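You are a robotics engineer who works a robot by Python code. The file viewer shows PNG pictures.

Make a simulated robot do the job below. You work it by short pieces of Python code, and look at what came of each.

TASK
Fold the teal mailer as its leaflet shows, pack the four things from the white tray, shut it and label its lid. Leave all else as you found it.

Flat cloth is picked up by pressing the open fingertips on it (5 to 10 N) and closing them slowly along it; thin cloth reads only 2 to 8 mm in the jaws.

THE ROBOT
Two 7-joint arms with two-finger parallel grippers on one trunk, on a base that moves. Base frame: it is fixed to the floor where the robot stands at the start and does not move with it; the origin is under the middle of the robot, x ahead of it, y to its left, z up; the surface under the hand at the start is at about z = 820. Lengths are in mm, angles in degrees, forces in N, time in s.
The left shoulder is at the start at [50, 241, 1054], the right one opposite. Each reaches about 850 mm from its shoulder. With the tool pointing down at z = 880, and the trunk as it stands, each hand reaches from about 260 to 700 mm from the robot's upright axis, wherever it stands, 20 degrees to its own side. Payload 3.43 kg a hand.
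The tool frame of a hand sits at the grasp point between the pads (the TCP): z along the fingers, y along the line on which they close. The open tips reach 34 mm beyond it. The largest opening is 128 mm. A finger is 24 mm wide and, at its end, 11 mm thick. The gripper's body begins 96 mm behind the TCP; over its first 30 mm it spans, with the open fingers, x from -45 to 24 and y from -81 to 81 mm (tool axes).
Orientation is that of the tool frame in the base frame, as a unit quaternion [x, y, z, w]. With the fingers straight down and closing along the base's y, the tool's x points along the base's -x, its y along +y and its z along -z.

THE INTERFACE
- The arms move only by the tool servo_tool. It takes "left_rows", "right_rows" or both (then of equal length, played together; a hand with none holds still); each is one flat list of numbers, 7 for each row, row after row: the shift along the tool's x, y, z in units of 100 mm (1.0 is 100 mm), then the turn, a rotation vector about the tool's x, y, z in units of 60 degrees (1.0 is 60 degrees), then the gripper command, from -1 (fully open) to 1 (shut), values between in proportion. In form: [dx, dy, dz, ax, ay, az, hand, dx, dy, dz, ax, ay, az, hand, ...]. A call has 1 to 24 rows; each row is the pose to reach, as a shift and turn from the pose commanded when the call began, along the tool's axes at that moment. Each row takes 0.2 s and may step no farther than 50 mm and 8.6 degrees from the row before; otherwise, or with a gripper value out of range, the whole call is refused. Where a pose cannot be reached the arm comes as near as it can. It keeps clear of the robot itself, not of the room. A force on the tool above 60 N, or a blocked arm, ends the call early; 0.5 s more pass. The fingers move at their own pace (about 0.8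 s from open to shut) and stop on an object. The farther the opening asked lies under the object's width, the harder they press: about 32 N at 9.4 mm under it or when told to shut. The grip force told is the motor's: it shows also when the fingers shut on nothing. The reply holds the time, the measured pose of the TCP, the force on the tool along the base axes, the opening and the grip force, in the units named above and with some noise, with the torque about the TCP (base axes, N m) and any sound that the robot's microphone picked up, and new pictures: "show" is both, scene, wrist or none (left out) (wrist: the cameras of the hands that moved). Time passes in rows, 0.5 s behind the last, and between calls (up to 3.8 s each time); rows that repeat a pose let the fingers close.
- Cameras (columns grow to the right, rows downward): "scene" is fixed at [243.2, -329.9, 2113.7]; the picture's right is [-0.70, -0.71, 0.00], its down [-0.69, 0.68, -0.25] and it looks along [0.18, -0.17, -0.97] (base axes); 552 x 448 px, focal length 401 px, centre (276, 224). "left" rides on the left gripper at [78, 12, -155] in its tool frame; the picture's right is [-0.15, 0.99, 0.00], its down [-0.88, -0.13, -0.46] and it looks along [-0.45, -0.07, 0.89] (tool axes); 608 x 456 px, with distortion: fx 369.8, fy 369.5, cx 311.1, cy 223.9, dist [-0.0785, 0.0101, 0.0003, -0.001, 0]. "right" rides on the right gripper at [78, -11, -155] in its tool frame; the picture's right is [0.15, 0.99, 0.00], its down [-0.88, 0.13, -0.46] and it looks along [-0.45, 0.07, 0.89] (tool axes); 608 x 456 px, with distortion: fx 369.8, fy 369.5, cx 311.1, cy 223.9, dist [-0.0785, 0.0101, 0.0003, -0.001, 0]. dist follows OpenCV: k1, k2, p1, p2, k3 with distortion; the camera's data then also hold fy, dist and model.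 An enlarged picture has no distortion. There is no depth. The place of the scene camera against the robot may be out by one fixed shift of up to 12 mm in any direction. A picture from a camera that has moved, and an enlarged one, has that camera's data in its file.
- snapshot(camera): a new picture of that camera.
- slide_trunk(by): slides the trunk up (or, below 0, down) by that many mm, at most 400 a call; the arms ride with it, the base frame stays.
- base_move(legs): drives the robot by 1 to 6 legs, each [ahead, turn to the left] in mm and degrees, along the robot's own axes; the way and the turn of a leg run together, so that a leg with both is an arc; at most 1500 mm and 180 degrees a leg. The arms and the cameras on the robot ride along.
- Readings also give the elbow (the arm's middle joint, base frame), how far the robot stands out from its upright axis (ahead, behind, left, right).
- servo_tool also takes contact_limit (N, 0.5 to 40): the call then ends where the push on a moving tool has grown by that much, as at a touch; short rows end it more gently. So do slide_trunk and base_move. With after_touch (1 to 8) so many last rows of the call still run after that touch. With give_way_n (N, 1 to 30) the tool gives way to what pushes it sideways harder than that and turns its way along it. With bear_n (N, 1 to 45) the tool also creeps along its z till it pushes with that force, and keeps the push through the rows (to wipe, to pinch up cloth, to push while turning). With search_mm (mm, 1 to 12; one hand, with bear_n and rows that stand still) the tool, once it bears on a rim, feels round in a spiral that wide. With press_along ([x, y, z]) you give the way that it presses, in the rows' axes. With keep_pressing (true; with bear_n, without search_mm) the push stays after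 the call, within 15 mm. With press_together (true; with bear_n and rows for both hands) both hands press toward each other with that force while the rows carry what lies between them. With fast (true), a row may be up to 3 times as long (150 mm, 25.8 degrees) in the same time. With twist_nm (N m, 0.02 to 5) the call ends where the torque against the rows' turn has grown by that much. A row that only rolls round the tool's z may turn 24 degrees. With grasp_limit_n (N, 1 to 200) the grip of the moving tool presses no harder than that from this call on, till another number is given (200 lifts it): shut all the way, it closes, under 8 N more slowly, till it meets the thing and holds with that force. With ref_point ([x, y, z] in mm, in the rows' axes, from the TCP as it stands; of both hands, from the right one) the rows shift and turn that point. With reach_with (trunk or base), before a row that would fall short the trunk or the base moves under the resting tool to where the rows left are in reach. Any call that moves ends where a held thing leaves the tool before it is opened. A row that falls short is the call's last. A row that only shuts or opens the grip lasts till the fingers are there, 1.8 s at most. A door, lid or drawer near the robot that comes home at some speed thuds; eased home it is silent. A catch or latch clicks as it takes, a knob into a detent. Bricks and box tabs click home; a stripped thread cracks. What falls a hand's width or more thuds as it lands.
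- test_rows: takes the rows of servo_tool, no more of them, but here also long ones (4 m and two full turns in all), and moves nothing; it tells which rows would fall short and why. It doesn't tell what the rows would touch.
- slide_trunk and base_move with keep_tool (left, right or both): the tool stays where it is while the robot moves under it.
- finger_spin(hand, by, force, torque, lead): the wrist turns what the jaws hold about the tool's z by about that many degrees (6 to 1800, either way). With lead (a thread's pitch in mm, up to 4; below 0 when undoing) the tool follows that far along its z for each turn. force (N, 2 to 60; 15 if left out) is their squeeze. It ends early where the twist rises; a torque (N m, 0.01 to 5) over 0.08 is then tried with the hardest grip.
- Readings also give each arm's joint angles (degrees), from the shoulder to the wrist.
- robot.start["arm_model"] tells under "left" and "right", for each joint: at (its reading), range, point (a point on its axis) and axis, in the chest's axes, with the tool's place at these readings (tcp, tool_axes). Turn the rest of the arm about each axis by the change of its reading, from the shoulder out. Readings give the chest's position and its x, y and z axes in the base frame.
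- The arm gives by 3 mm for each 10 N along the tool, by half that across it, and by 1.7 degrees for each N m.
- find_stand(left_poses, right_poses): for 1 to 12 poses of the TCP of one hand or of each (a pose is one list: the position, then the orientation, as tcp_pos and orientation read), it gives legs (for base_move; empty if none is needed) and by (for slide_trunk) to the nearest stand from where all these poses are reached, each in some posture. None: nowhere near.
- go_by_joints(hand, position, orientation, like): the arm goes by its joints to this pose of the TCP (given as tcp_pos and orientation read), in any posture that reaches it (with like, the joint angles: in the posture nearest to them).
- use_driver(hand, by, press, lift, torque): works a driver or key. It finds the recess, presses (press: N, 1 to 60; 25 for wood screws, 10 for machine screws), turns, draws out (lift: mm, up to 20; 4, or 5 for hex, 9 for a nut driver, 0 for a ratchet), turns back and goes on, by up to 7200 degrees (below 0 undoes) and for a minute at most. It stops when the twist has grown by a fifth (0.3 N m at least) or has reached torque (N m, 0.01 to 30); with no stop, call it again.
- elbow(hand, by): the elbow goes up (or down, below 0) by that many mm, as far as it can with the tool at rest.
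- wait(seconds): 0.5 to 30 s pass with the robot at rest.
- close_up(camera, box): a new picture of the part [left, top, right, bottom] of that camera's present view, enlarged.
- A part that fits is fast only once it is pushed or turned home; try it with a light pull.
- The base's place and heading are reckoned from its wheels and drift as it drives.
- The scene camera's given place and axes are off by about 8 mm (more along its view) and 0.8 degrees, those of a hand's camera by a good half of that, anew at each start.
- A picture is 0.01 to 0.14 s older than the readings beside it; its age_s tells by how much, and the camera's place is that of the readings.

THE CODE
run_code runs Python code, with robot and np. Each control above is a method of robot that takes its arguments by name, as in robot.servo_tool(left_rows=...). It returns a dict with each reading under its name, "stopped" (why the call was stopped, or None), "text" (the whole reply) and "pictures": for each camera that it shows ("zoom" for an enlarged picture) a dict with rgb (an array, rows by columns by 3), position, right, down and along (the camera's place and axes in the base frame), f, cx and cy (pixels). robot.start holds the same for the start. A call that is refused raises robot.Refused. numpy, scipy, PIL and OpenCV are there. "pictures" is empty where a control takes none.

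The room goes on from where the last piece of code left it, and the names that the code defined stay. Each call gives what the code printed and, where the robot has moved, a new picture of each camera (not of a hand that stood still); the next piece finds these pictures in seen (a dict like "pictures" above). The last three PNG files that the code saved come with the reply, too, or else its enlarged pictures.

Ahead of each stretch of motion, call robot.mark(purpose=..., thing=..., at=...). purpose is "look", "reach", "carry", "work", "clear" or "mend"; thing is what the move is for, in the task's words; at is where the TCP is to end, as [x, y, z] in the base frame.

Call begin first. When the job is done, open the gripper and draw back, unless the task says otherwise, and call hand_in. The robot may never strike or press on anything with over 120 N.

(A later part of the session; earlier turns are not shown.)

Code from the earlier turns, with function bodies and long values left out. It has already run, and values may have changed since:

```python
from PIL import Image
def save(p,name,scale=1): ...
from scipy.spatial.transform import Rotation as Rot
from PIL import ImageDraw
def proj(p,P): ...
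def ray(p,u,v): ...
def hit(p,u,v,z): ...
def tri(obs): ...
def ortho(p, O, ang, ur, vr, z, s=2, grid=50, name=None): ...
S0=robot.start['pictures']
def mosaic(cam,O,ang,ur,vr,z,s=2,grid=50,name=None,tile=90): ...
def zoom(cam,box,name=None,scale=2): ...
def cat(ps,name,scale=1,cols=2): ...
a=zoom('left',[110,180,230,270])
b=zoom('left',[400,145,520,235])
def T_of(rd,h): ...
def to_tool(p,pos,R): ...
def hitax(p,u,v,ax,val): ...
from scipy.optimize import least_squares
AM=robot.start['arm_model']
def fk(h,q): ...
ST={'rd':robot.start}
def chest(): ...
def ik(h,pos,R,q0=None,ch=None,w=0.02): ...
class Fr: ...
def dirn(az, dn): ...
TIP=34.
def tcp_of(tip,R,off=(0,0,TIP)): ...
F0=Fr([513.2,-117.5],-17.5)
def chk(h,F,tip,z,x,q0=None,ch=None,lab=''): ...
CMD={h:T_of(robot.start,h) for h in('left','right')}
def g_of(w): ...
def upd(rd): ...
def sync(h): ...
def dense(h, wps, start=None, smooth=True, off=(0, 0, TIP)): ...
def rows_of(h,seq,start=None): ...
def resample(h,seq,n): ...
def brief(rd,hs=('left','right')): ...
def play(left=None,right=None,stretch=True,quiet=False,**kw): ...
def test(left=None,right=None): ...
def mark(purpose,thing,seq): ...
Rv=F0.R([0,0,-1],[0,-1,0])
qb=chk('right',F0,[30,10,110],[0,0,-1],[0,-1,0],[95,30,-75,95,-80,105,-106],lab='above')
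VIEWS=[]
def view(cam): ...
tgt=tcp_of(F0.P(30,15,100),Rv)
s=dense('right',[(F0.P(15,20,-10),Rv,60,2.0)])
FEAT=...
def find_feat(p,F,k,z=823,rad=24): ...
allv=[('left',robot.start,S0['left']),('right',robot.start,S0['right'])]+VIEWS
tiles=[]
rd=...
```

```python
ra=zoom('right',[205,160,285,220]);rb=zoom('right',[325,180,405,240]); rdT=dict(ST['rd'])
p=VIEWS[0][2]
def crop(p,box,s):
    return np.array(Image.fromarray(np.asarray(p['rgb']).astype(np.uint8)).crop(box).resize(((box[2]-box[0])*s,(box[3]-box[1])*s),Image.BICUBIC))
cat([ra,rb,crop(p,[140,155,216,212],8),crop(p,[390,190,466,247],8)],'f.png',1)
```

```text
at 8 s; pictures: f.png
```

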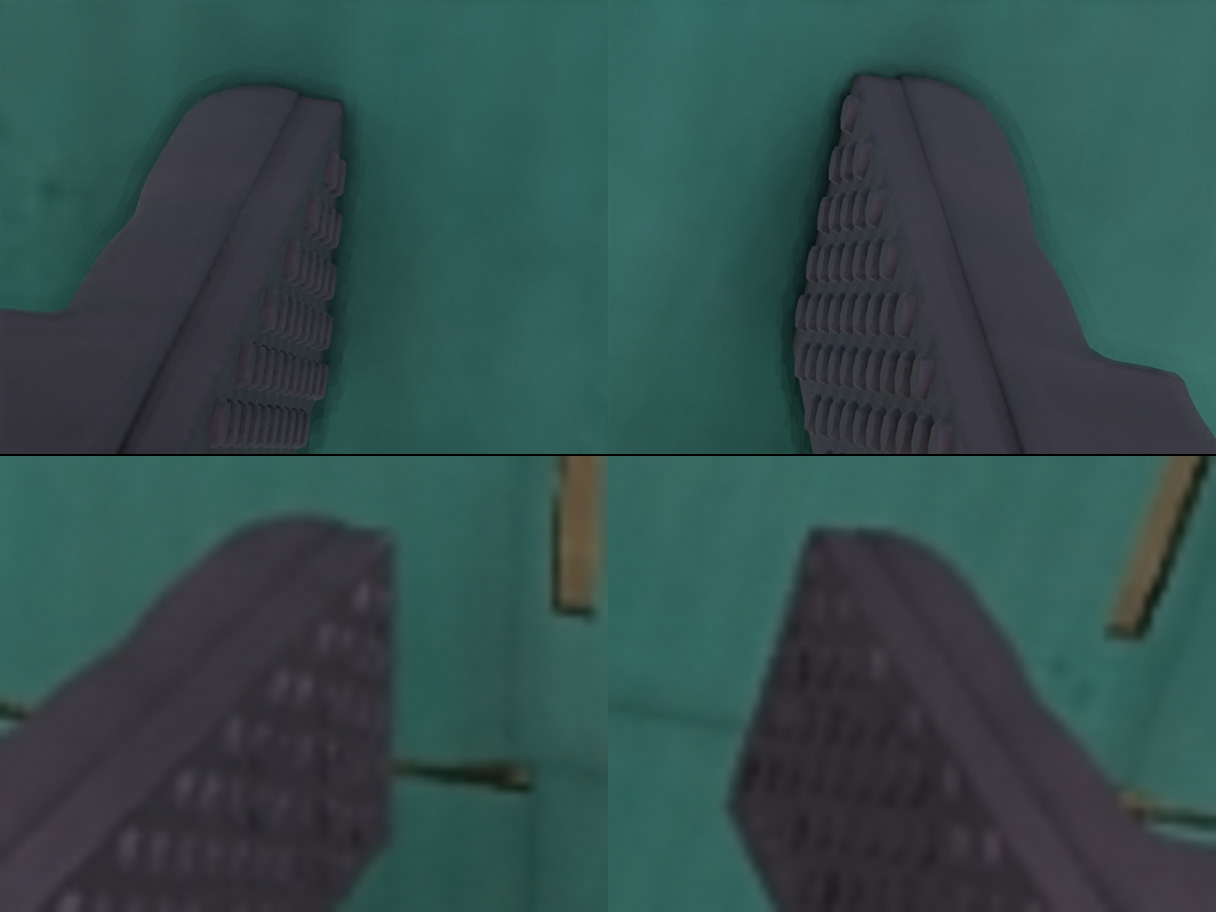

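```python
picks=[{'sLb':(92,134),'sLf':(91,132),'tLf':(94,131)},{'sRb':(103,127),'sRf':(96,121)},
{'sLb':(113,117),'sLf':(108,109),'sRb':(90,134),'sRf':(85,124),'tRb':(67,147)},{'sLb':(128,122),'sLf':(122,110),'sRb':(91,140),'sRf':(85,126)}]
OBS=[]
for (h,rd,p),pk in zip(allv,picks):
    for k,(x,y) in pk.items():
        u,v=FEAT[k]; P=F0.P(u+(x-96)/4,v-(y-128)/4,3); OBS.append((h,rd,p,k,proj(p,P)))
Fs=Fr([505,-107],-17.5)
for k,(u,v) in {'sLb':(-107.7,37.3),'sLf':(-107.9,-35.8),'sRb':(107,37.3),'sRf':(107,-35.8),'tLb':(-268.2,37.4),'tLf':(-268.2,-35.8),'tRb':(267,37),'tRf':(267,-35.8)}.items():
    OBS.append(('scene',None,S0['scene'],k,proj(S0['scene'],Fs.P(u,v,2))))
FOBS=[('left',robot.start,a,(1,-1),(518/1.3,97/1.3),128.2),('left',robot.start,a,(-1,-1),(594/1.3,328/1.3),128.2),
('left',robot.start,b,(1,1),((931-790.4)/1.3,107/1.3),128.2),('left',robot.start,b,(-1,1),((935-790.4)/1.3,355/1.3),128.2),
('right',rdT,ra,(1,-1),(344,101),59.7),('right',rdT,rb,(1,1),(856-608,75),59.7),
('right',VIEWS[0][1],VIEWS[0][2],(1,-1),(140+393/8,155+(530-456)/8),127.9),('right',VIEWS[0][1],VIEWS[0][2],(-1,-1),(140+390/8,155+(842-456)/8),127.9),
('right',VIEWS[0][1],VIEWS[0][2],(1,1),(390+(809-608)/8,190+(528-456)/8),127.9),('right',VIEWS[0][1],VIEWS[0][2],(-1,1),(390+(727-608)/8,190+(805-456)/8),127.9)]
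def corr(p,c):
    # correction in the camera's own axes: shift (mm), turn (deg)
    q=dict(p); M=np.array([p['right'],p['down'],p['along']]).T
    q['position']=p['position']+M@c[:3]; M2=M@Rot.from_rotvec(np.radians(c[3:])).as_matrix()
    q['right'],q['down'],q['along']=M2.T; return q
def unpack(x): return {'left':x[0:6],'right':x[6:12],'scene':x[12:18]},Fr(x[18:20],x[20]),x[21],x[22],x[23]
def res(x):
    C,F,s,hw,tz=unpack(x); r=[]
    for h,rd,p,k,uv in OBS:
        u,v=FEAT[k]; r+=list((proj(corr(p,C[h]),F.P(u*s,v*s,3))-uv)/(0.15 if h=='scene' else 1.0))
    for h,rd,p,(sx,sy),uv,w in FOBS:
        pos,R=T_of(rd,h); r+=list((proj(corr(p,C[h]),pos+R.apply([sx*hw,sy*(w/2+0.4),tz]))-uv)/(0.8*p['f']/370))
    for h in C: r+=list(C[h][:3]/(8 if h=='scene' else 3))+list(C[h][3:]/(0.6 if h=='scene' else 0.4))
    r+=[(hw-11)/1,(tz-33.3)/0.7]
    return np.array(r)
x0=np.r_[np.zeros(18),513.2,-117.5,-17.5,1,11,33.5]
sol=least_squares(res,x0); C,Ff,sc,hw,tz=unpack(sol.x)
print({k:v.round(2) for k,v in C.items()},Ff.O,Ff.ang,sc,hw,tz); print(sol.fun.round(1))
```

```text
{'left': array([ 1.19, -1.54, -0.02, -0.  , -0.07,  0.34]), 'right': array([ 6.26, -1.76, -8.61,  0.3 , -0.16, -0.72]), 'scene': array([-3.72,  2.51,  7.02,  0.27,  0.25,  0.41])} [ 509.59062232 -113.89267289  820.        ] -17.939400704568065 0.9916067270342871 11.60629684517309 32.83096309004657
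[ 0.   0.2 -0.1  0.1 -0.3 -0.   1.1 -0.2  0.8 -0.3 -1.2  0.2 -1.4  0.
 -0.8  0.2 -0.8  0.  -0.1  0.3  1.3  0.5  1.  -0.2  0.3  0.3  0.  -0.2
 -0.4 -0.2  0.1  0.3  0.1 -0.2  0.3  0.3  0.2 -0.4  0.2  0.1 -0.5 -0.4
  0.   0.5 -0.  -0.5  0.2 -0.1  0.  -0.1  0.1  0.5  2.9  1.3  1.8  0.4
 -1.1 -0.2 -1.3 -1.3 -0.9 -0.7 -1.5 -0.1  0.4 -0.5 -0.  -0.  -0.2  0.9
  2.1 -0.6 -2.9  0.7 -0.4 -1.8 -0.5  0.3  0.9  0.5  0.4  0.7  0.6 -0.7]
at 8 s; pictures: none, as the robot has not moved
```

```python
CAL=C
def cam(h): return corr(robot.snapshot(camera=h)['pictures'][h],CAL[h])
def zoomc(h,box,name=None,scale=2): return corr(zoom(h,box,name,scale),CAL[h])
F0=Fr(Ff.O[:2],Ff.ang,821); F1=F0.shifted(0,-40); ST['F']=F1
def tipnow(h,F=None,cmd=True):
    p,R=CMD[h] if cmd else T_of(ST['rd'],h); return (F or ST['F']).inv(p+R.apply([0,0,TIP]))
tR=tipnow('right',F0); print(tR)
RhR=CMD['right'][1]
sR=dense('right',[(F0.P(tR+[0,0,-3]),RhR,60,2),(F0.P(tR+[0,-40,-3]),RhR,60,6)],smooth=False)
RF=F1.R(dirn(0,48),[0,-1,0])
Rm=F1.R(dirn(0,60),[0,-1,0])
sL=dense('left',[(F1.P(-110,-165,50),Rm,20,30),(F1.P(-72,-168,-10),RF,0,30),(F1.P(-72,-152,-30),RF,0,15)])
print(len(sR),len(sL)); test(left=sL,right=sR)
```

```text
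[16.26570481 24.63972852  1.9001361 ]
9 9
left hand would fall short: row 6, 7, 8, 9 (row 6: joint 4 at its end (1 is at the shoulder); short by 33.0 mm and 5.0 degrees; the last pose is in reach with the trunk moved by 50.0 mm; with reach_with the robot looks for a place from which the rows are in reach)
at 8 s; pictures: scene
```

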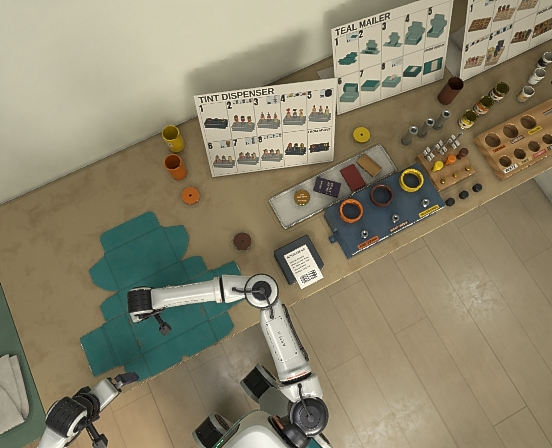

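```python
F2=F0.shifted(0,-122)
def margin(h,q):
    rg=np.array(AM[h]['range']); return np.minimum(q-rg[:,0],rg[:,1]-q)
poses=[('left',F1,[-72,-160,-30],dirn(0,48)),('left',F1,[-80,-160,-30],dirn(25,48)),('left',F1,[-72,-57,35],dirn(0,48)),
('left',F2,[-90,110,12],dirn(90,22)),('left',F2,[-90,40,55],dirn(90,22)),('left',F2,[-150,-90,30],dirn(90,40)),('left',F2,[-250,-50,-25],dirn(90,45)),('left',F2,[-110,0,20],dirn(90,90)),('left',F2,[-110,0,130],dirn(90,60)),
('right',F2,[0,-50,-5],dirn(0,90)),('right',F2,[-10,30,2],dirn(-45,45)),('right',F2,[-10,30,2],dirn(-20,50)),('right',F2,[250,-50,-25],dirn(-90,45)),('right',F2,[150,-90,30],dirn(-90,40)),('right',F2,[150,90,30],dirn(-90,40)),('right',F2,[110,0,130],dirn(-90,60))]
c,A=chest()
for dz in(0,70,140):
    print('dz',dz)
    for h,F,t,z in poses:
        R=F.R(z,[0,-1,0]);q,e,pts=ik(h,tcp_of(F.P(t),R),R,None,(c+[0,0,dz],A))
        print('  ',h,t,z.round(2),'e%.0f'%e,q.round(0),'m%.0f'%margin(h,q).min())
```

```text
dz 0
   left [-72, -160, -30] [ 0.    0.67 -0.74] e18 [  83.   14. -101.  142. -143.  103.  -72.] m2
   left [-80, -160, -30] [ 0.28  0.61 -0.74] e37 [  65.   40.  -82.  142. -141.   76.  -91.] m2
   left [-72, -57, 35] [ 0.    0.67 -0.74] e0 [  89.   20.  -88.  130. -132.   92.  -90.] m14
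   left [-90, 110, 12] [ 0.93  0.   -0.37] e0 [  55.    8.  -24.   52.  -87.   99. -170.] m2
   left [-90, 40, 55] [ 0.93  0.   -0.37] e0 [  56.   31.  -48.   80.  -59.   81. -160.] m12
   left [-150, -90, 30] [ 0.77  0.   -0.64] e0 [  63.   60.  -62.  113.  -57.   73. -153.] m19
   left [-250, -50, -25] [ 0.71  0.   -0.71] e0 [  62.   58.  -63.   92.  -60.   83. -169.] m3
   left [-110, 0, 20] [ 0.  0. -1.] e0 [  91.   17.  -81.   96.  -88.  100. -119.] m15
   left [-110, 0, 130] [ 0.5   0.   -0.87] e0 [  87.   30.  -61.   93.  -70.   95. -130.] m20
   right [0, -50, -5] [ 0.  0. -1.] e0 [ 95.  26. -88. 118. -84.  92. -70.] m23
   right [-10, 30, 2] [-0.5   0.5  -0.71] e13 [  80.   48.  -89.  142. -141.   75.  -53.] m2
   right [-10, 30, 2] [-0.22  0.6  -0.77] e0 [  84.   29.  -90.  138. -135.  102.  -53.] m6
   right [250, -50, -25] [-0.71  0.   -0.71] e0 [ 102.  121. -111.  130.  -59.   67. -162.] m10
   right [150, -90, 30] [-0.77  0.   -0.64] e21 [ 109.  115. -113.  142.  -58.   60. -145.] m2
   right [150, 90, 30] [-0.77  0.   -0.64] e0 [  86.   86.  -90.  111.  -49.   56. -153.] m19
   right [110, 0, 130] [-0.5   0.   -0.87] e0 [ 101.   74.  -73.  127.  -62.   81. -104.] m17
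dz 70
   left [-72, -160, -30] [ 0.    0.67 -0.74] e0 [  73.   18. -113.  140. -162.   99.  -73.] m2
   left [-80, -160, -30] [ 0.28  0.61 -0.74] e9 [  46.   44.  -84.  142. -162.   72.  -95.] m2
   left [-72, -57, 35] [ 0.    0.67 -0.74] e0 [  81.   20.  -96.  128. -144.   89.  -88.] m16
   left [-90, 110, 12] [ 0.93  0.   -0.37] e29 [  47.    9.  -24.   57.  -90.   94. -170.] m2
   left [-90, 40, 55] [ 0.93  0.   -0.37] e0 [  51.   29.  -50.   75.  -61.   80. -169.] m3
   left [-150, -90, 30] [ 0.77  0.   -0.64] e0 [  56.   59.  -66.  110.  -62.   68. -160.] m12
   left [-250, -50, -25] [ 0.71  0.   -0.71] e0 [  33.   40.  -24.   88.  -87.  101. -170.] m2
   left [-110, 0, 20] [ 0.  0. -1.] e0 [  85.   18.  -86.   97.  -95.   93. -119.] m22
   left [-110, 0, 130] [ 0.5   0.   -0.87] e0 [  80.   33.  -65.   98.  -75.   88. -133.] m27
   right [0, -50, -5] [ 0.  0. -1.] e0 [ 86.  26. -93. 118. -95.  88. -70.] m26
   right [-10, 30, 2] [-0.5   0.5  -0.71] e0 [  59.   49.  -86.  140. -159.   73.  -57.] m4
   right [-10, 30, 2] [-0.22  0.6  -0.77] e0 [  74.   29.  -97.  135. -150.   99.  -53.] m9
   right [250, -50, -25] [-0.71  0.   -0.71] e0 [ 105.  118. -128.  125.  -64.   58. -170.] m2
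   right [150, -90, 30] [-0.77  0.   -0.64] e5 [  95.  112. -121.  142.  -66.   43. -155.] m2
   right [150, 90, 30] [-0.77  0.   -0.64] e0 [  76.   84.  -93.  108.  -47.   47. -163.] m9
   right [110, 0, 130] [-0.5   0.   -0.87] e0 [  95.   78.  -81.  132.  -71.   71. -108.] m12
dz 140
   left [-72, -160, -30] [ 0.    0.67 -0.74] e0 [  87.    1. -138.  131. -162.   86.  -44.] m2
   left [-80, -160, -30] [ 0.28  0.61 -0.74] e20 [  -8.   27.  -36.  134. -162.   68. -144.] m2
   left [-72, -57, 35] [ 0.    0.67 -0.74] e0 [  73.   20. -104.  123. -156.   84.  -87.] m8
   left [-90, 110, 12] [ 0.93  0.   -0.37] e60 [  42.   11.  -29.   59.  -90.   87. -170.] m2
   left [-90, 40, 55] [ 0.93  0.   -0.37] e13 [  35.   13.  -21.   71.  -90.   96. -170.] m2
   left [-150, -90, 30] [ 0.77  0.   -0.64] e0 [  49.   56.  -69.  104.  -65.   64. -168.] m4
   left [-250, -50, -25] [ 0.71  0.   -0.71] e30 [  29.   40.  -31.   88.  -90.   92. -170.] m2
   left [-110, 0, 20] [ 0.  0. -1.] e0 [  79.   18.  -91.   95. -101.   87. -120.] m28
   left [-110, 0, 130] [ 0.5   0.   -0.87] e0 [  74.   35.  -70.   99.  -80.   82. -137.] m33
   right [0, -50, -5] [ 0.  0. -1.] e0 [  77.   26.  -97.  115. -106.   84.  -72.] m29
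   right [-10, 30, 2] [-0.5   0.5  -0.71] e22 [  33.   47.  -67.  132. -162.   67.  -74.] m2
   right [-10, 30, 2] [-0.22  0.6  -0.77] e0 [  65.   29. -103.  128. -162.   93.  -53.] m2
   right [250, -50, -25] [-0.71  0.   -0.71] e18 [ 114.  117. -145.  121.  -72.   52. -170.] m2
   right [150, -90, 30] [-0.77  0.   -0.64] e0 [  86.  103. -130.  136.  -65.   27. -166.] m6
   right [150, 90, 30] [-0.77  0.   -0.64] e0 [  45.   79.  -70.  103.  -50.   44. -170.] m2
   right [110, 0, 130] [-0.5   0.   -0.87] e0 [  87.   79.  -89.  134.  -81.   61. -110.] m10
at 8 s; pictures: none, as the robot has not moved
```

```python
DN=57.;RF=F1.R(dirn(0,DN),[0,-1,0]);zf=dirn(0,DN);up=np.array([0,np.sin(np.radians(DN)),np.cos(np.radians(DN))])
UF=-66
def front_tip(th,d=25):
    t=np.radians(th); hinge=np.array([UF,-68.5,1.])
    if th<=90-(90-DN) : e=hinge+72.5*np.array([0,-np.cos(t),np.sin(t)])+d*zf
    else: e=hinge+(72.5-d)*np.array([0,-np.cos(t),np.sin(t)])
    return e-13*up
for th in(0,20,40,57,70,90,112): print(th,front_tip(th).round(1))
Rm=F1.R(dirn(0,70),[0,-1,0])
sL=dense('left',[(F1.P(-105,-155,50),Rm,20,30),(F1.P(UF,-160,-2),RF,0,30),(F1.P(UF,-145,-32),RF,0,15)])
arc=[(F1.P(front_tip(th)),RF,0,10) for th in(0,15,30,45,57,70,85,100,112)]
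sL2=dense('left',[(F1.P(-105,-155,50),Rm,20,30),(F1.P(UF,-160,-2),RF,0,30),(F1.P(UF,-145,-32),RF,0,15)]+arc)
print(len(sL),len(sL2)); test(left=sL2,right=sR)
```

```text
0 [ -66.  -138.3  -27. ]
20 [ -66.  -133.9   -2.3]
40 [ -66.  -121.3   19.6]
57 [ -66.  -105.3   33.8]
70 [-66.  -95.6  38.6]
90 [-66.  -79.4  41.4]
112 [-66.  -61.6  38. ]
9 21
every row is in reach
at 8 s; pictures: scene
```

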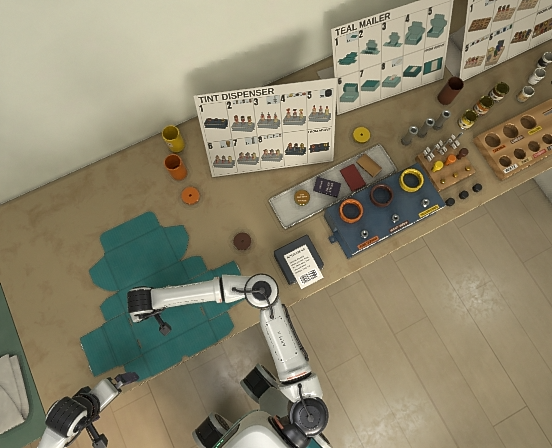

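```python
mark('work','teal mailer',sR)
rd=play(left=sL,right=sR)
ortho(cam('right'),F1.O[:2],F1.ang,[-200,200],[-150,120],823,s=3,name='m2.png')
```

```text
t=10.6 stopped=None
  left tip [ -66.5 -146.3  -32. ] cmd-meas [0.5 1.3 0. ] dR 0.1 F [-0.7  0.3  0. ] T [-0.    0.01  0.  ] w 0.0 gf 25.4 q [  92.   17. -100.  139. -128.   91.  -75.]
  right tip [15.1 24.7  2.4] cmd-meas [ 1.1  0.2 -3.5] dR 0.5 F [0.2 3.7 8.9] T [ 0.02  0.05 -0.02] w 59.7 gf 0.0 q [  94.   30.  -88.   91.  -87.   94. -101.]
   ["left joints allow a turn about the tool's z of: [140.0, -270.0]", "right joints allow a turn about the tool's z of: [270.0, -70.0]"]
at 11 s; pictures: scene, right, left, m2.png
```

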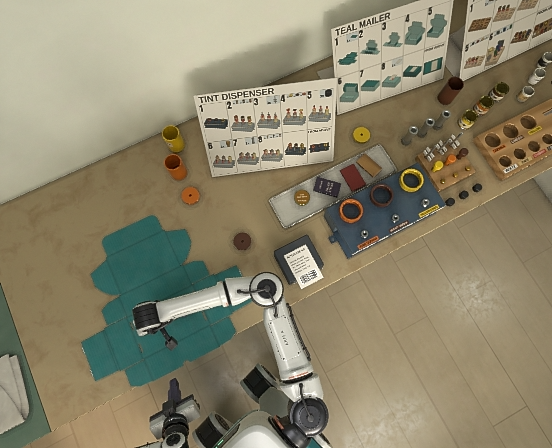

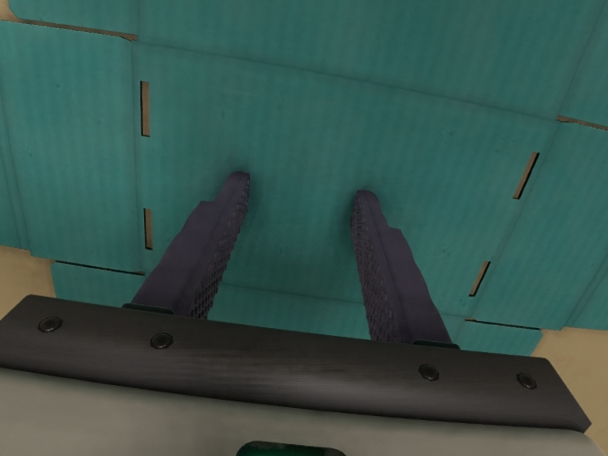

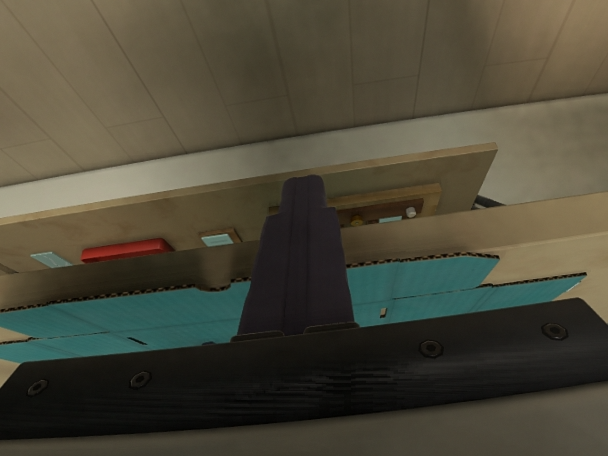

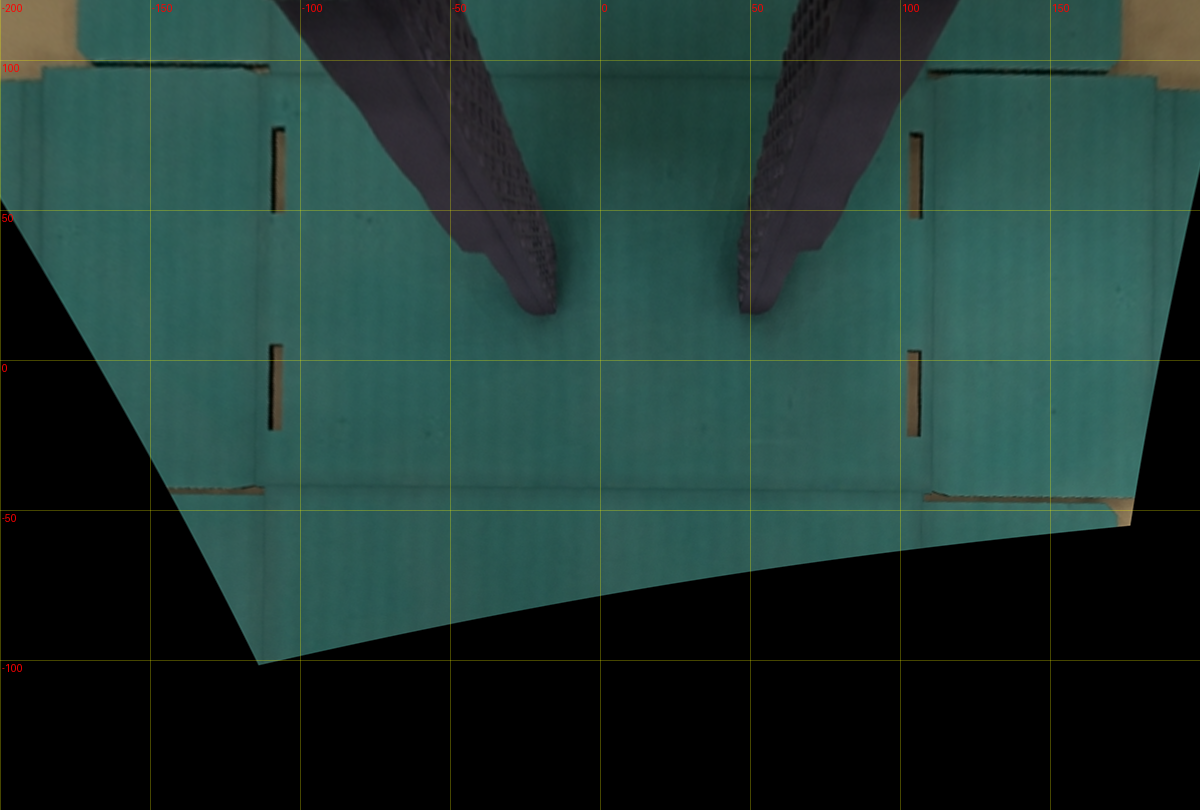

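```python
from scipy import ndimage as ndi
SC=sc
def locate(p,F,rad=45,show=False):
    got=[]
    for k in('sLb','sLf','sRb','sRf'):
        u,v=np.array(FEAT[k])*SC; c=F.P(u,v,2)
        im=np.array(ortho(p,c[:2],F.ang,[-25,25],[-rad,rad],c[2],s=4,grid=0)).astype(int)
        m=~((im[...,1]>im[...,0]+14)&(im[...,1]>40))
        lab,n=ndi.label(m); best=None
        for i,sl in enumerate(ndi.find_objects(lab)):
            hh=(sl[0].stop-sl[0].start)/4; ww=(sl[1].stop-sl[1].start)/4
            if 25<hh<32 and 3<ww<8:
                yy,xx=np.nonzero(lab==i+1); q=np.array([u+xx.mean()/4-25,v+rad-yy.mean()/4])
                if best is None or np.linalg.norm(q-[u,v])<np.linalg.norm(best-[u,v]): best=q
        if best is not None: got.append((k,np.array([u,v]),best))
    print([(k,(b-a).round(1)) for k,a,b in got])
    if len(got)<2: return None
    A=np.array([g[1] for g in got]);B=np.array([g[2] for g in got]);a=A-A.mean(0);b=B-B.mean(0)
    th=np.arctan2((a[:,0]*b[:,1]-a[:,1]*b[:,0]).sum(),(a*b).sum());Rm=np.array([[np.cos(th),-np.sin(th)],[np.sin(th),np.cos(th)]])
    t=B.mean(0)-Rm@A.mean(0); G=F.shifted(t[0],t[1],np.degrees(th)); print('shift',t.round(1),'turn %.2f'%np.degrees(th),'vs F0',F0.inv(G.O).round(1),'%.2f'%(G.ang-F0.ang)); return G
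FB=locate(cam('right'),F0.shifted(0,-14),25); ST['F']=FB
pl=zoomc('left',[100,220,340,360]);pl2=zoomc('left',[330,200,600,340])
ps=zoomc('scene',[95,340,215,420])
cat([pl,pl2],'f.png',1.3)
ortho(ps,FB.O[:2],FB.ang,[-200,100],[-220,-80],822,s=4,grid=10,name='m2.png')
print(tipnow('left'),tipnow('right'))
```

```text
[('sLb', array([-0.7,  0.6])), ('sLf', array([-1.6,  1.2])), ('sRb', array([-1.5, -1. ])), ('sRf', array([-2.2, -0.8]))]
shift [-1.5 -0. ] turn -0.50 vs F0 [ -1.5 -14.    0. ] -0.50
[ -63.00081885 -171.54971441  -32.        ] [17.78899701 -1.20215988 -1.0998639 ]
at 11 s; pictures: f.png, m2.png
```

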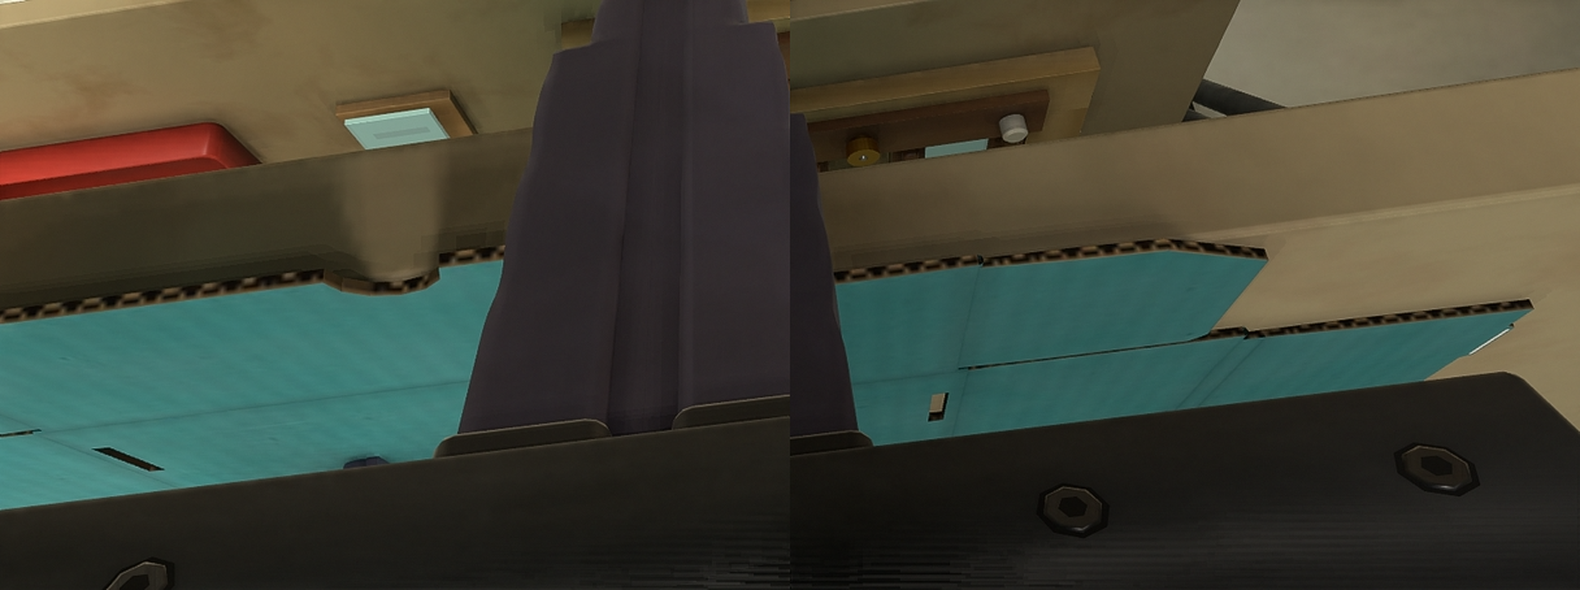

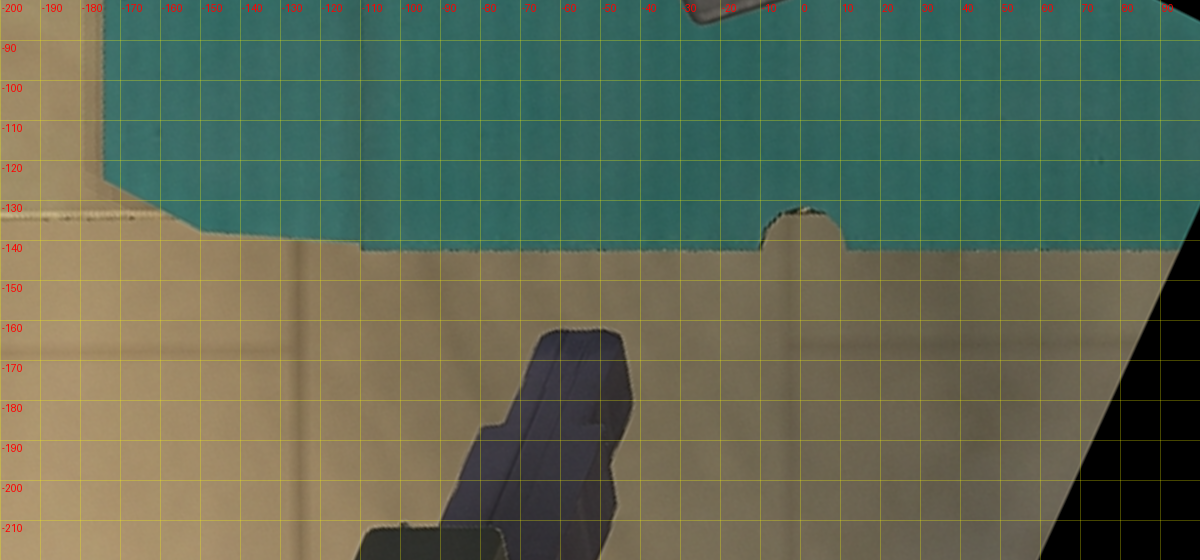

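```python
UF=-63
def front_tip(th,d):
    t=np.radians(th); hinge=np.array([UF,-68.8,1.]); e=np.array([0,-np.cos(t),np.sin(t)]); nrm=np.array([0,-np.sin(t),-np.cos(t)])
    if th<=DN: p=hinge+73*e+d*zf
    else: p=hinge+(73-d)*e
    return p+1.2*nrm-12*up
pre=np.array([UF,-138,-14])-12*up
w=[(FB.P(pre),RF,0,14)]+[(FB.P(front_tip(th,d)),RF,0,7) for th,d in((0,8),(10,9),(25,13),(40,18),(57,22),(70,22),(85,22),(100,22),(113,22))]
sL=dense('left',w); print(len(sL),[FB.inv(s[0]+RF.apply([-12,0,34])).round(0)[1:].tolist() for s in sL])
mark('work','teal mailer front wall',sL)
rd=play(left=sL)
brief(robot.wait(seconds=0.5)) if False else None
```

```text
20 [[-145.0, -20.0], [-138.0, -13.0], [-137.0, -6.0], [-137.0, 0.0], [-135.0, 7.0], [-133.0, 13.0], [-129.0, 19.0], [-124.0, 24.0], [-119.0, 29.0], [-114.0, 33.0], [-108.0, 37.0], [-102.0, 41.0], [-96.0, 44.0], [-90.0, 47.0], [-84.0, 50.0], [-77.0, 52.0], [-70.0, 52.0], [-63.0, 52.0], [-57.0, 51.0], [-50.0, 48.0]]
t=15.1 stopped=None
  left tip [-63.3 -62.4  44.9] cmd-meas [ 0.4  2.3 -3. ] dR 0.2 F [-0.3 -2.8  1.3] T [-0.03 -0.01  0.  ] w 0.0 gf 25.0 q [  99.   18.  -90.  117. -114.   84.  -97.]
  right tip [16.6 -1.2  2.3] cmd-meas [ 1.1  0.3 -3.4] dR 0.6 F [-0.1  5.6  7.9] T [ 0.07  0.04 -0.08] w 59.7 gf 0.1 q [  94.   30.  -88.   91.  -87.   94. -101.]
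   ["left joints allow a turn about the tool's z of: [80.0, -290.0]"]
at 15 s; pictures: scene, left
```

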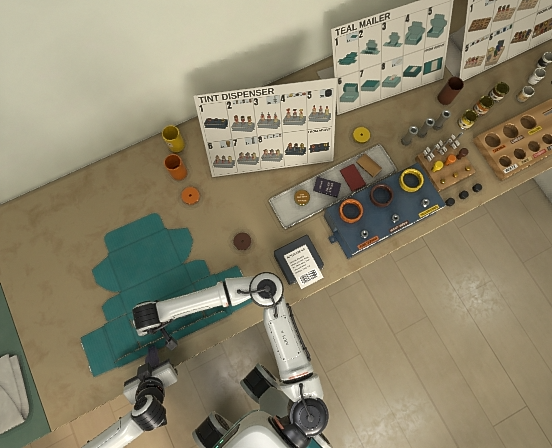

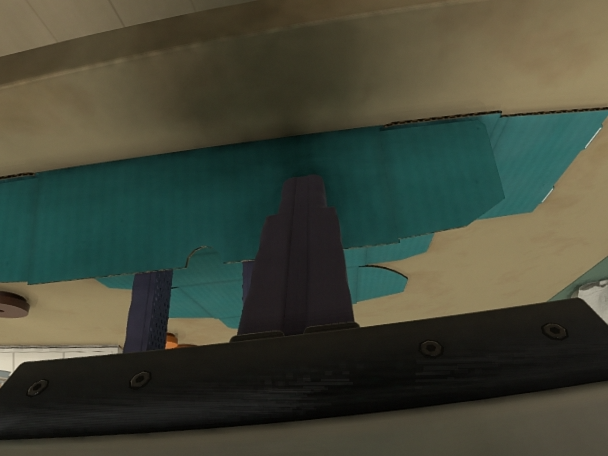

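```python
def mir(P,su=1,sv=1): return [(su*u,sv*v) for u,v in P]
EAR=[(110,71.5),(172,71.5),(174.5,74),(174.5,124),(150,137.5),(110,140)]
DUST=[(102.2,145),(112,146.5),(124,151),(135,158.5),(146,170),(156,184),(165.8,201),(165.8,247),(102.2,269.5)]
PAN={'floor':(None,None,None,[(-112.2,-68.8),(112.2,-68.8),(112.2,68.8),(-112.2,68.8)]),
'front':('floor',(0,-68.8),(-1,0),[(-110,-68.8),(110,-68.8),(110,-141.8),(11,-141.8),(0,-131),(-11,-141.8),(-110,-141.8)]),
'back':('floor',(0,68.8),(1,0),[(-110,68.8),(110,68.8),(110,142),(-110,142)]),
'lid':('back',(0,142),(1,0),[(-102.2,142),(102.2,142),(102.2,276.3),(-102.2,276.3)]),
'tuck':('lid',(0,276.3),(1,0),[(-97.3,276.3),(97.3,276.3),(97.3,322),(91.5,336.5),(77,342.5),(-77,342.5),(-91.5,336.5),(-97.3,322)])}
for s,n in((-1,'L'),(1,'R')):
    ax=(0,-s)
    PAN['ef'+n]=('front',(s*110,0),ax,mir(EAR,s,-1));PAN['eb'+n]=('back',(s*110,0),ax,mir(EAR,s,1));PAN['d'+n]=('lid',(s*102.2,0),ax,mir(DUST,s))
    PAN['o'+n]=('floor',(s*112.2,0),ax,mir([(112.2,-70.2),(186.6,-70.2),(186.6,70.2),(112.2,70.2)],s))
    PAN['s'+n]=('o'+n,(s*186.6,0),ax,mir([(186.6,-66.2),(192.6,-66.2),(192.6,66.2),(186.6,66.2)],s))
    PAN['i'+n]=('s'+n,(s*192.6,0),ax,mir([(192.6,-66),(263.7,-63),(263.7,-49),(266.2,-47),(266.2,-25),(263.7,-23),(263.7,23),(266.2,25),(266.2,47),(263.7,49),(263.7,63),(192.6,66)],s))
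def pose_of(k,A):
    par,pt,ax,_=PAN[k]
    if par is None:
        t=A.get('tilt',0); Rk=Rot.from_rotvec([np.radians(t),0,0]); pv=np.array([0,A.get('pivot',0),0.])
        return Rk,Rk.apply(np.array([0,0,1.0])-pv)+pv
    Rp,tp=pose_of(par,A); Rk=Rot.from_rotvec(np.radians(A.get(k,0))*np.array([ax[0],ax[1],0.])); p=np.array([pt[0],pt[1],0.])
    return Rp*Rk,tp+Rp.apply(p-Rk.apply(p))
def pan_pt(k,A,uv):
    R,t=pose_of(k,A); uv=np.atleast_2d(np.array(uv,float)); return R.apply(np.c_[uv,np.zeros(len(uv))])+t
def overlay(p,F,A,s=2,name=None,only=None,grid=False):
    im=Image.fromarray(np.asarray(p['rgb']).astype(np.uint8)); im=im.resize((int(im.width*s),int(im.height*s)),Image.BICUBIC); d=ImageDraw.Draw(im,'RGBA')
    for k in (only if only is not None else PAN):
        P=F.P(pan_pt(k,A,PAN[k][3])); P=np.r_[P,P[:1]]
        for i in range(len(P)-1):
            Q=P[i]+np.linspace(0,1,8)[:,None]*(P[i+1]-P[i]); dd=Q-p['position']; zz=dd@p['along']
            ok=(zz>20)&(np.linalg.norm(dd,axis=1)<zz*1.7)
            if ok.sum()>1: d.line([tuple(x) for x in proj(p,Q[ok])*s],fill=(255,60,60,200),width=1)
    if name: im.save(name)
    return np.array(im)
def fit(F,A,obs,free,move=True):
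    # obs: (picture, panel, flat uv, pixel)
    def un(x):
        B=dict(A); B.update(dict(zip(free,x[3:]))); return (F.shifted(*x[:3]) if move else F),B
    def f(x):
        G,B=un(x); return np.r_[np.concatenate([(proj(p,G.P(pan_pt(k,B,uv)[0]))-px)*np.linalg.norm(G.O-p['position'])/p['f'] for p,k,uv,px in obs]),0.02*x[:3]]
    s=least_squares(f,np.r_[0,0,0,[A.get(k,0) for k in free]]); G,B=un(s.x)
    print('shift',s.x[:3].round(1),{k:round(B[k],1) for k in free},'res',s.fun[:-3].round(1)); return G,B
A={'front':110}
pr=cam('right');pl=cam('left')
G=locate(pr,FB,25)
if G: FB=G; ST['F']=FB
cat([overlay(pr,FB,A,1.3),overlay(pl,FB,A,1.3)],'f.png')
```

```text
[('sLb', array([2.6, 8.3])), ('sRb', array([1.7, 2.4]))]
shift [1.1 5.4] turn -1.61 vs F0 [-0.4 -8.6  0. ] -2.10
at 15 s; pictures: f.png
```

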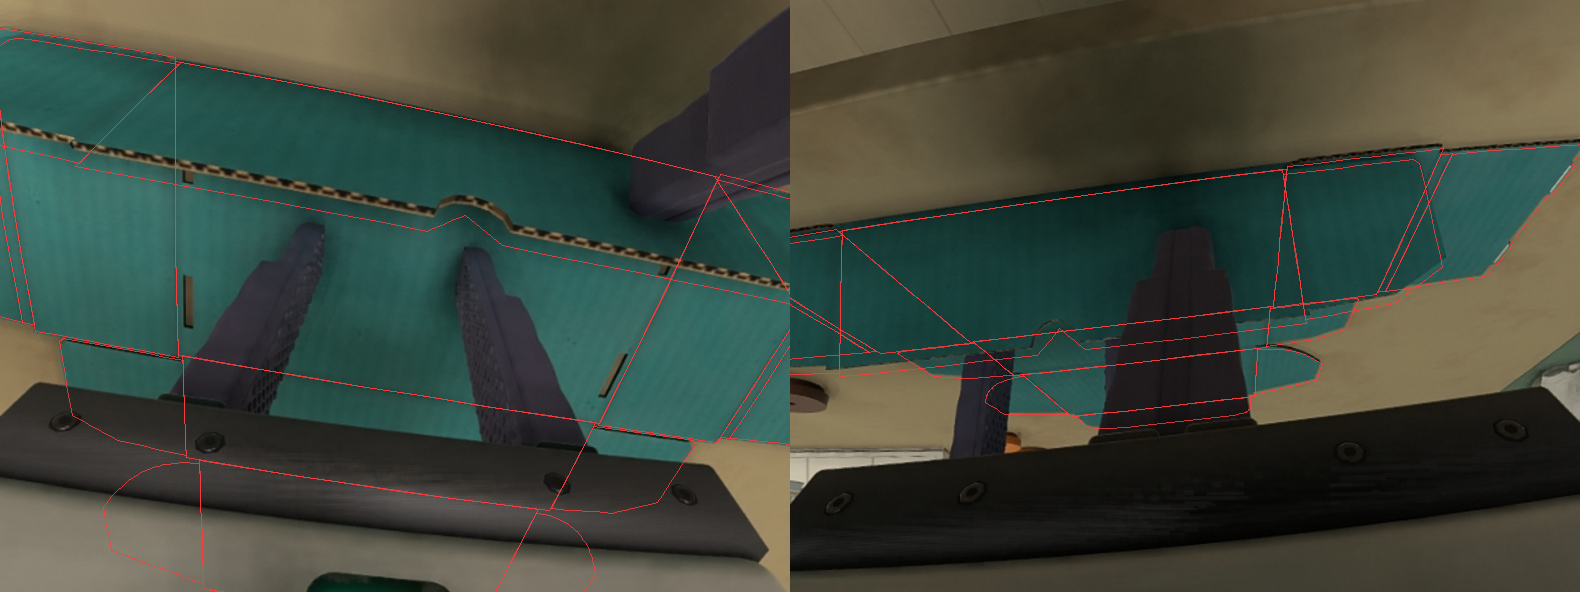

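```python
t=tipnow('left')
sL=dense('left',[(FB.P(t+[0,-35,0]),RF,0,10)])
mark('clear','teal mailer front wall',sL)
rd=play(left=sL)
pr=cam('right');pl=cam('left')
G=locate(pr,FB,25)
if G: FB=G; ST['F']=FB
A={'front':85}
cat([overlay(pr,FB,A,1.3),overlay(pl,FB,A,1.3)],'f.png')
```

```text
t=16.3 stopped=None
  left tip [ -63.7 -102.4   42.8] cmd-meas [ 1.5  0.2 -0.9] dR 0.2 F [ 0.2 -0.9 -0.2] T [-0.05  0.01  0.02] w 0.0 gf 24.9 q [  99.   19.  -90.  124. -114.   86.  -91.]
  right tip [15.6 -6.3  2.3] cmd-meas [ 1.1  0.4 -3.4] dR 0.4 F [-0.6  3.1  8.2] T [-0.    0.04 -0.05] w 59.7 gf 0.1 q [  94.   30.  -88.   91.  -87.   94. -101.]
   ["left joints allow a turn about the tool's z of: [90.0, -280.0]"]
[('sLb', array([0.3, 0.1])), ('sLf', array([-0.1,  0.4])), ('sRb', array([-0.5,  0.2])), ('sRf', array([-0.6,  0.1]))]
shift [-0.2  0.2] turn -0.06 vs F0 [-0.6 -8.4  0. ] -2.16
at 16 s; pictures: scene, left, f.png
```

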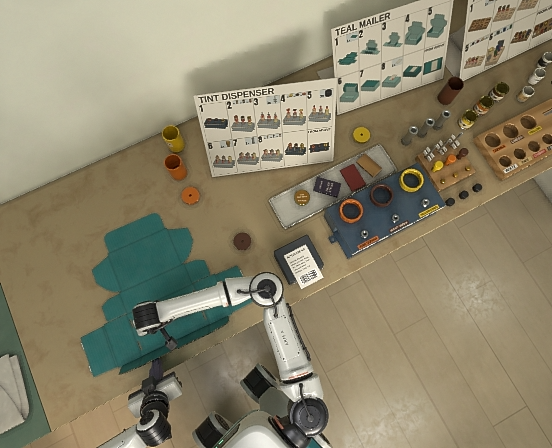

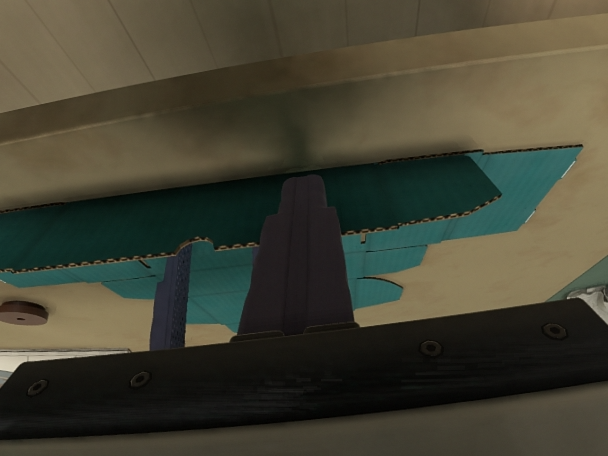

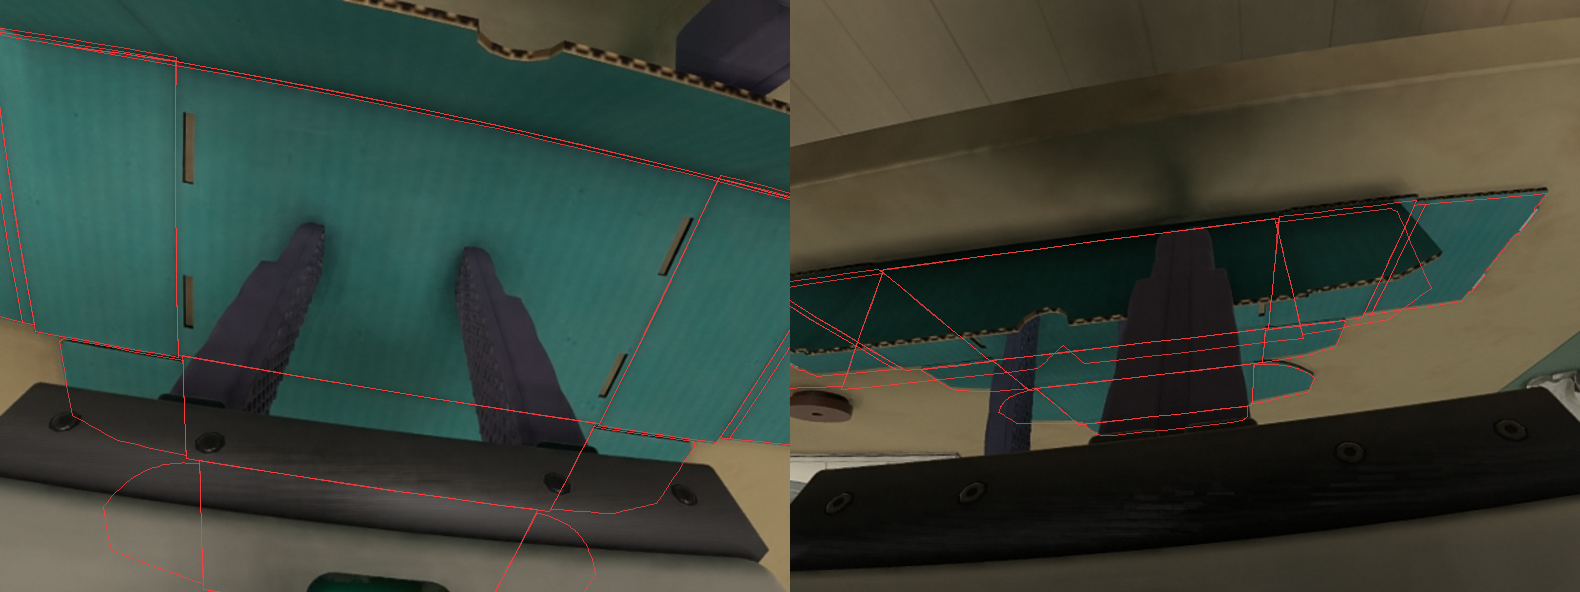

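```python
obs=[(pl,'front',(11,-141.8),np.array([1019-790.4,323])/1.3),(pl,'front',(-11,-141.8),np.array([1067-790.4,322])/1.3),(pl,'efL',(-174.5,-124),np.array([1442-790.4,252])/1.3),
(pr,'front',(11,-141.8),np.array([476,26])/1.3),(pr,'front',(-11,-141.8),np.array([568,45])/1.3)]
fit(FB,A,obs,['front'],move=False)
z1=zoomc('right',[470,0,608,100]); z2=zoomc('left',[220,130,400,260])
cat([z1,z2],'f.png',1.2)
```

```text
shift [0. 0. 0.] {'front': np.float64(64.9)} res [-0.9  7.   1.1  3.6 -0.2  3.9  0.8 -5.3 -1.7 -4.3]
at 16 s; pictures: f.png
```

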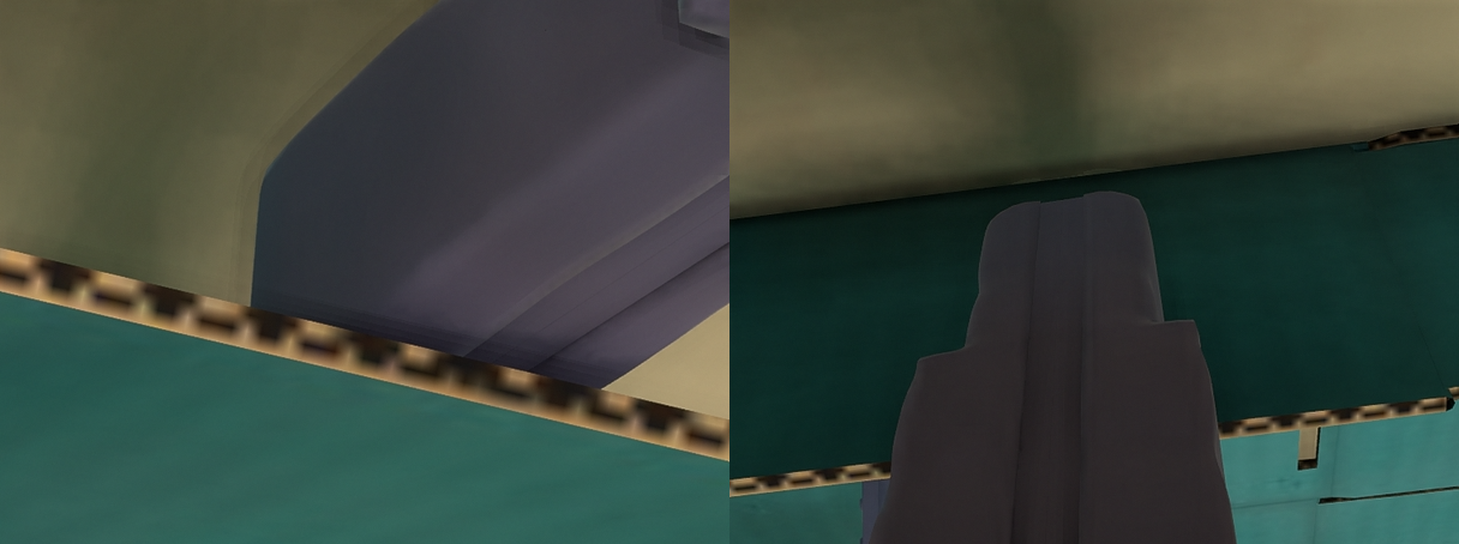

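```python
rd=robot.wait(seconds=1.5); upd(rd); brief(rd); print(rd['text'])
pr2=cam('right'); cat([overlay(pr,FB,{'front':65},1.3),overlay(pr2,FB,{'front':65},1.3)],'f.png')
```

```text
t=17.8 stopped=None
  left tip [ -63.2 -103.8   42.5] cmd-meas [ 1.3  1.3 -0.6] dR 0.2 F [-0.6 -0.7 -0.3] T [-0.04 -0.01  0.  ] w 0.0 gf 24.8 q [  99.   19.  -90.  124. -114.   86.  -91.]
  right tip [15.9 -6.5  2.3] cmd-meas [ 1.1  0.4 -3.4] dR 0.4 F [-0.6  3.7  8.8] T [ 0.03  0.04 -0.03] w 59.7 gf 0.1 q [  94.   30.  -88.   91.  -87.   94. -101.]
clock: 17.8
left_tcp_pos: [408.4, -10.0, 892.0]
left_orientation: [0.151, 0.947, -0.044, 0.28]
left_contact_force: [-0.5, 0.8, -0.3]
left_mean force: [-0.67, 0.46, -0.34]
left_torque: [0.0, 0.04, 0.0]
left_gripper_width: 0.0
left_finger_force: 24.8
left_joint angles: [99.2, 19.1, -89.9, 124.4, -114.0, 86.4, -91.3]
left_elbow: [344.9, 322.3, 1099.9]
right_tcp_pos: [490.1, -123.4, 857.3]
right_orientation: [0.154, 0.988, 0.0, 0.002]
right_contact_force: [3.7, -0.7, 8.8]
right_mean force: [3.74, -1.22, 8.6]
right_torque: [0.03, -0.04, -0.03]
right_gripper_width: 59.7
right_finger_force: 0.1
right_joint angles: [94.1, 29.7, -88.2, 90.8, -86.6, 93.8, -100.9]
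right_elbow: [328.8, -376.3, 1069.8]
trunk travel left (down, up): [-223.0, 178.0]
robot x, y, heading: [-3.1, 2.0, -0.2]
stands out: [538.0, 280.0, 378.0, 438.0]
chest position: [0.2, -0.2, 1050.9]
chest axes: [[1.0, 0.0, 0.0004], [0.0, 1.0, -0.0001], [-0.0004, 0.0001, 1.0]]
at 18 s; pictures: scene, f.png
```

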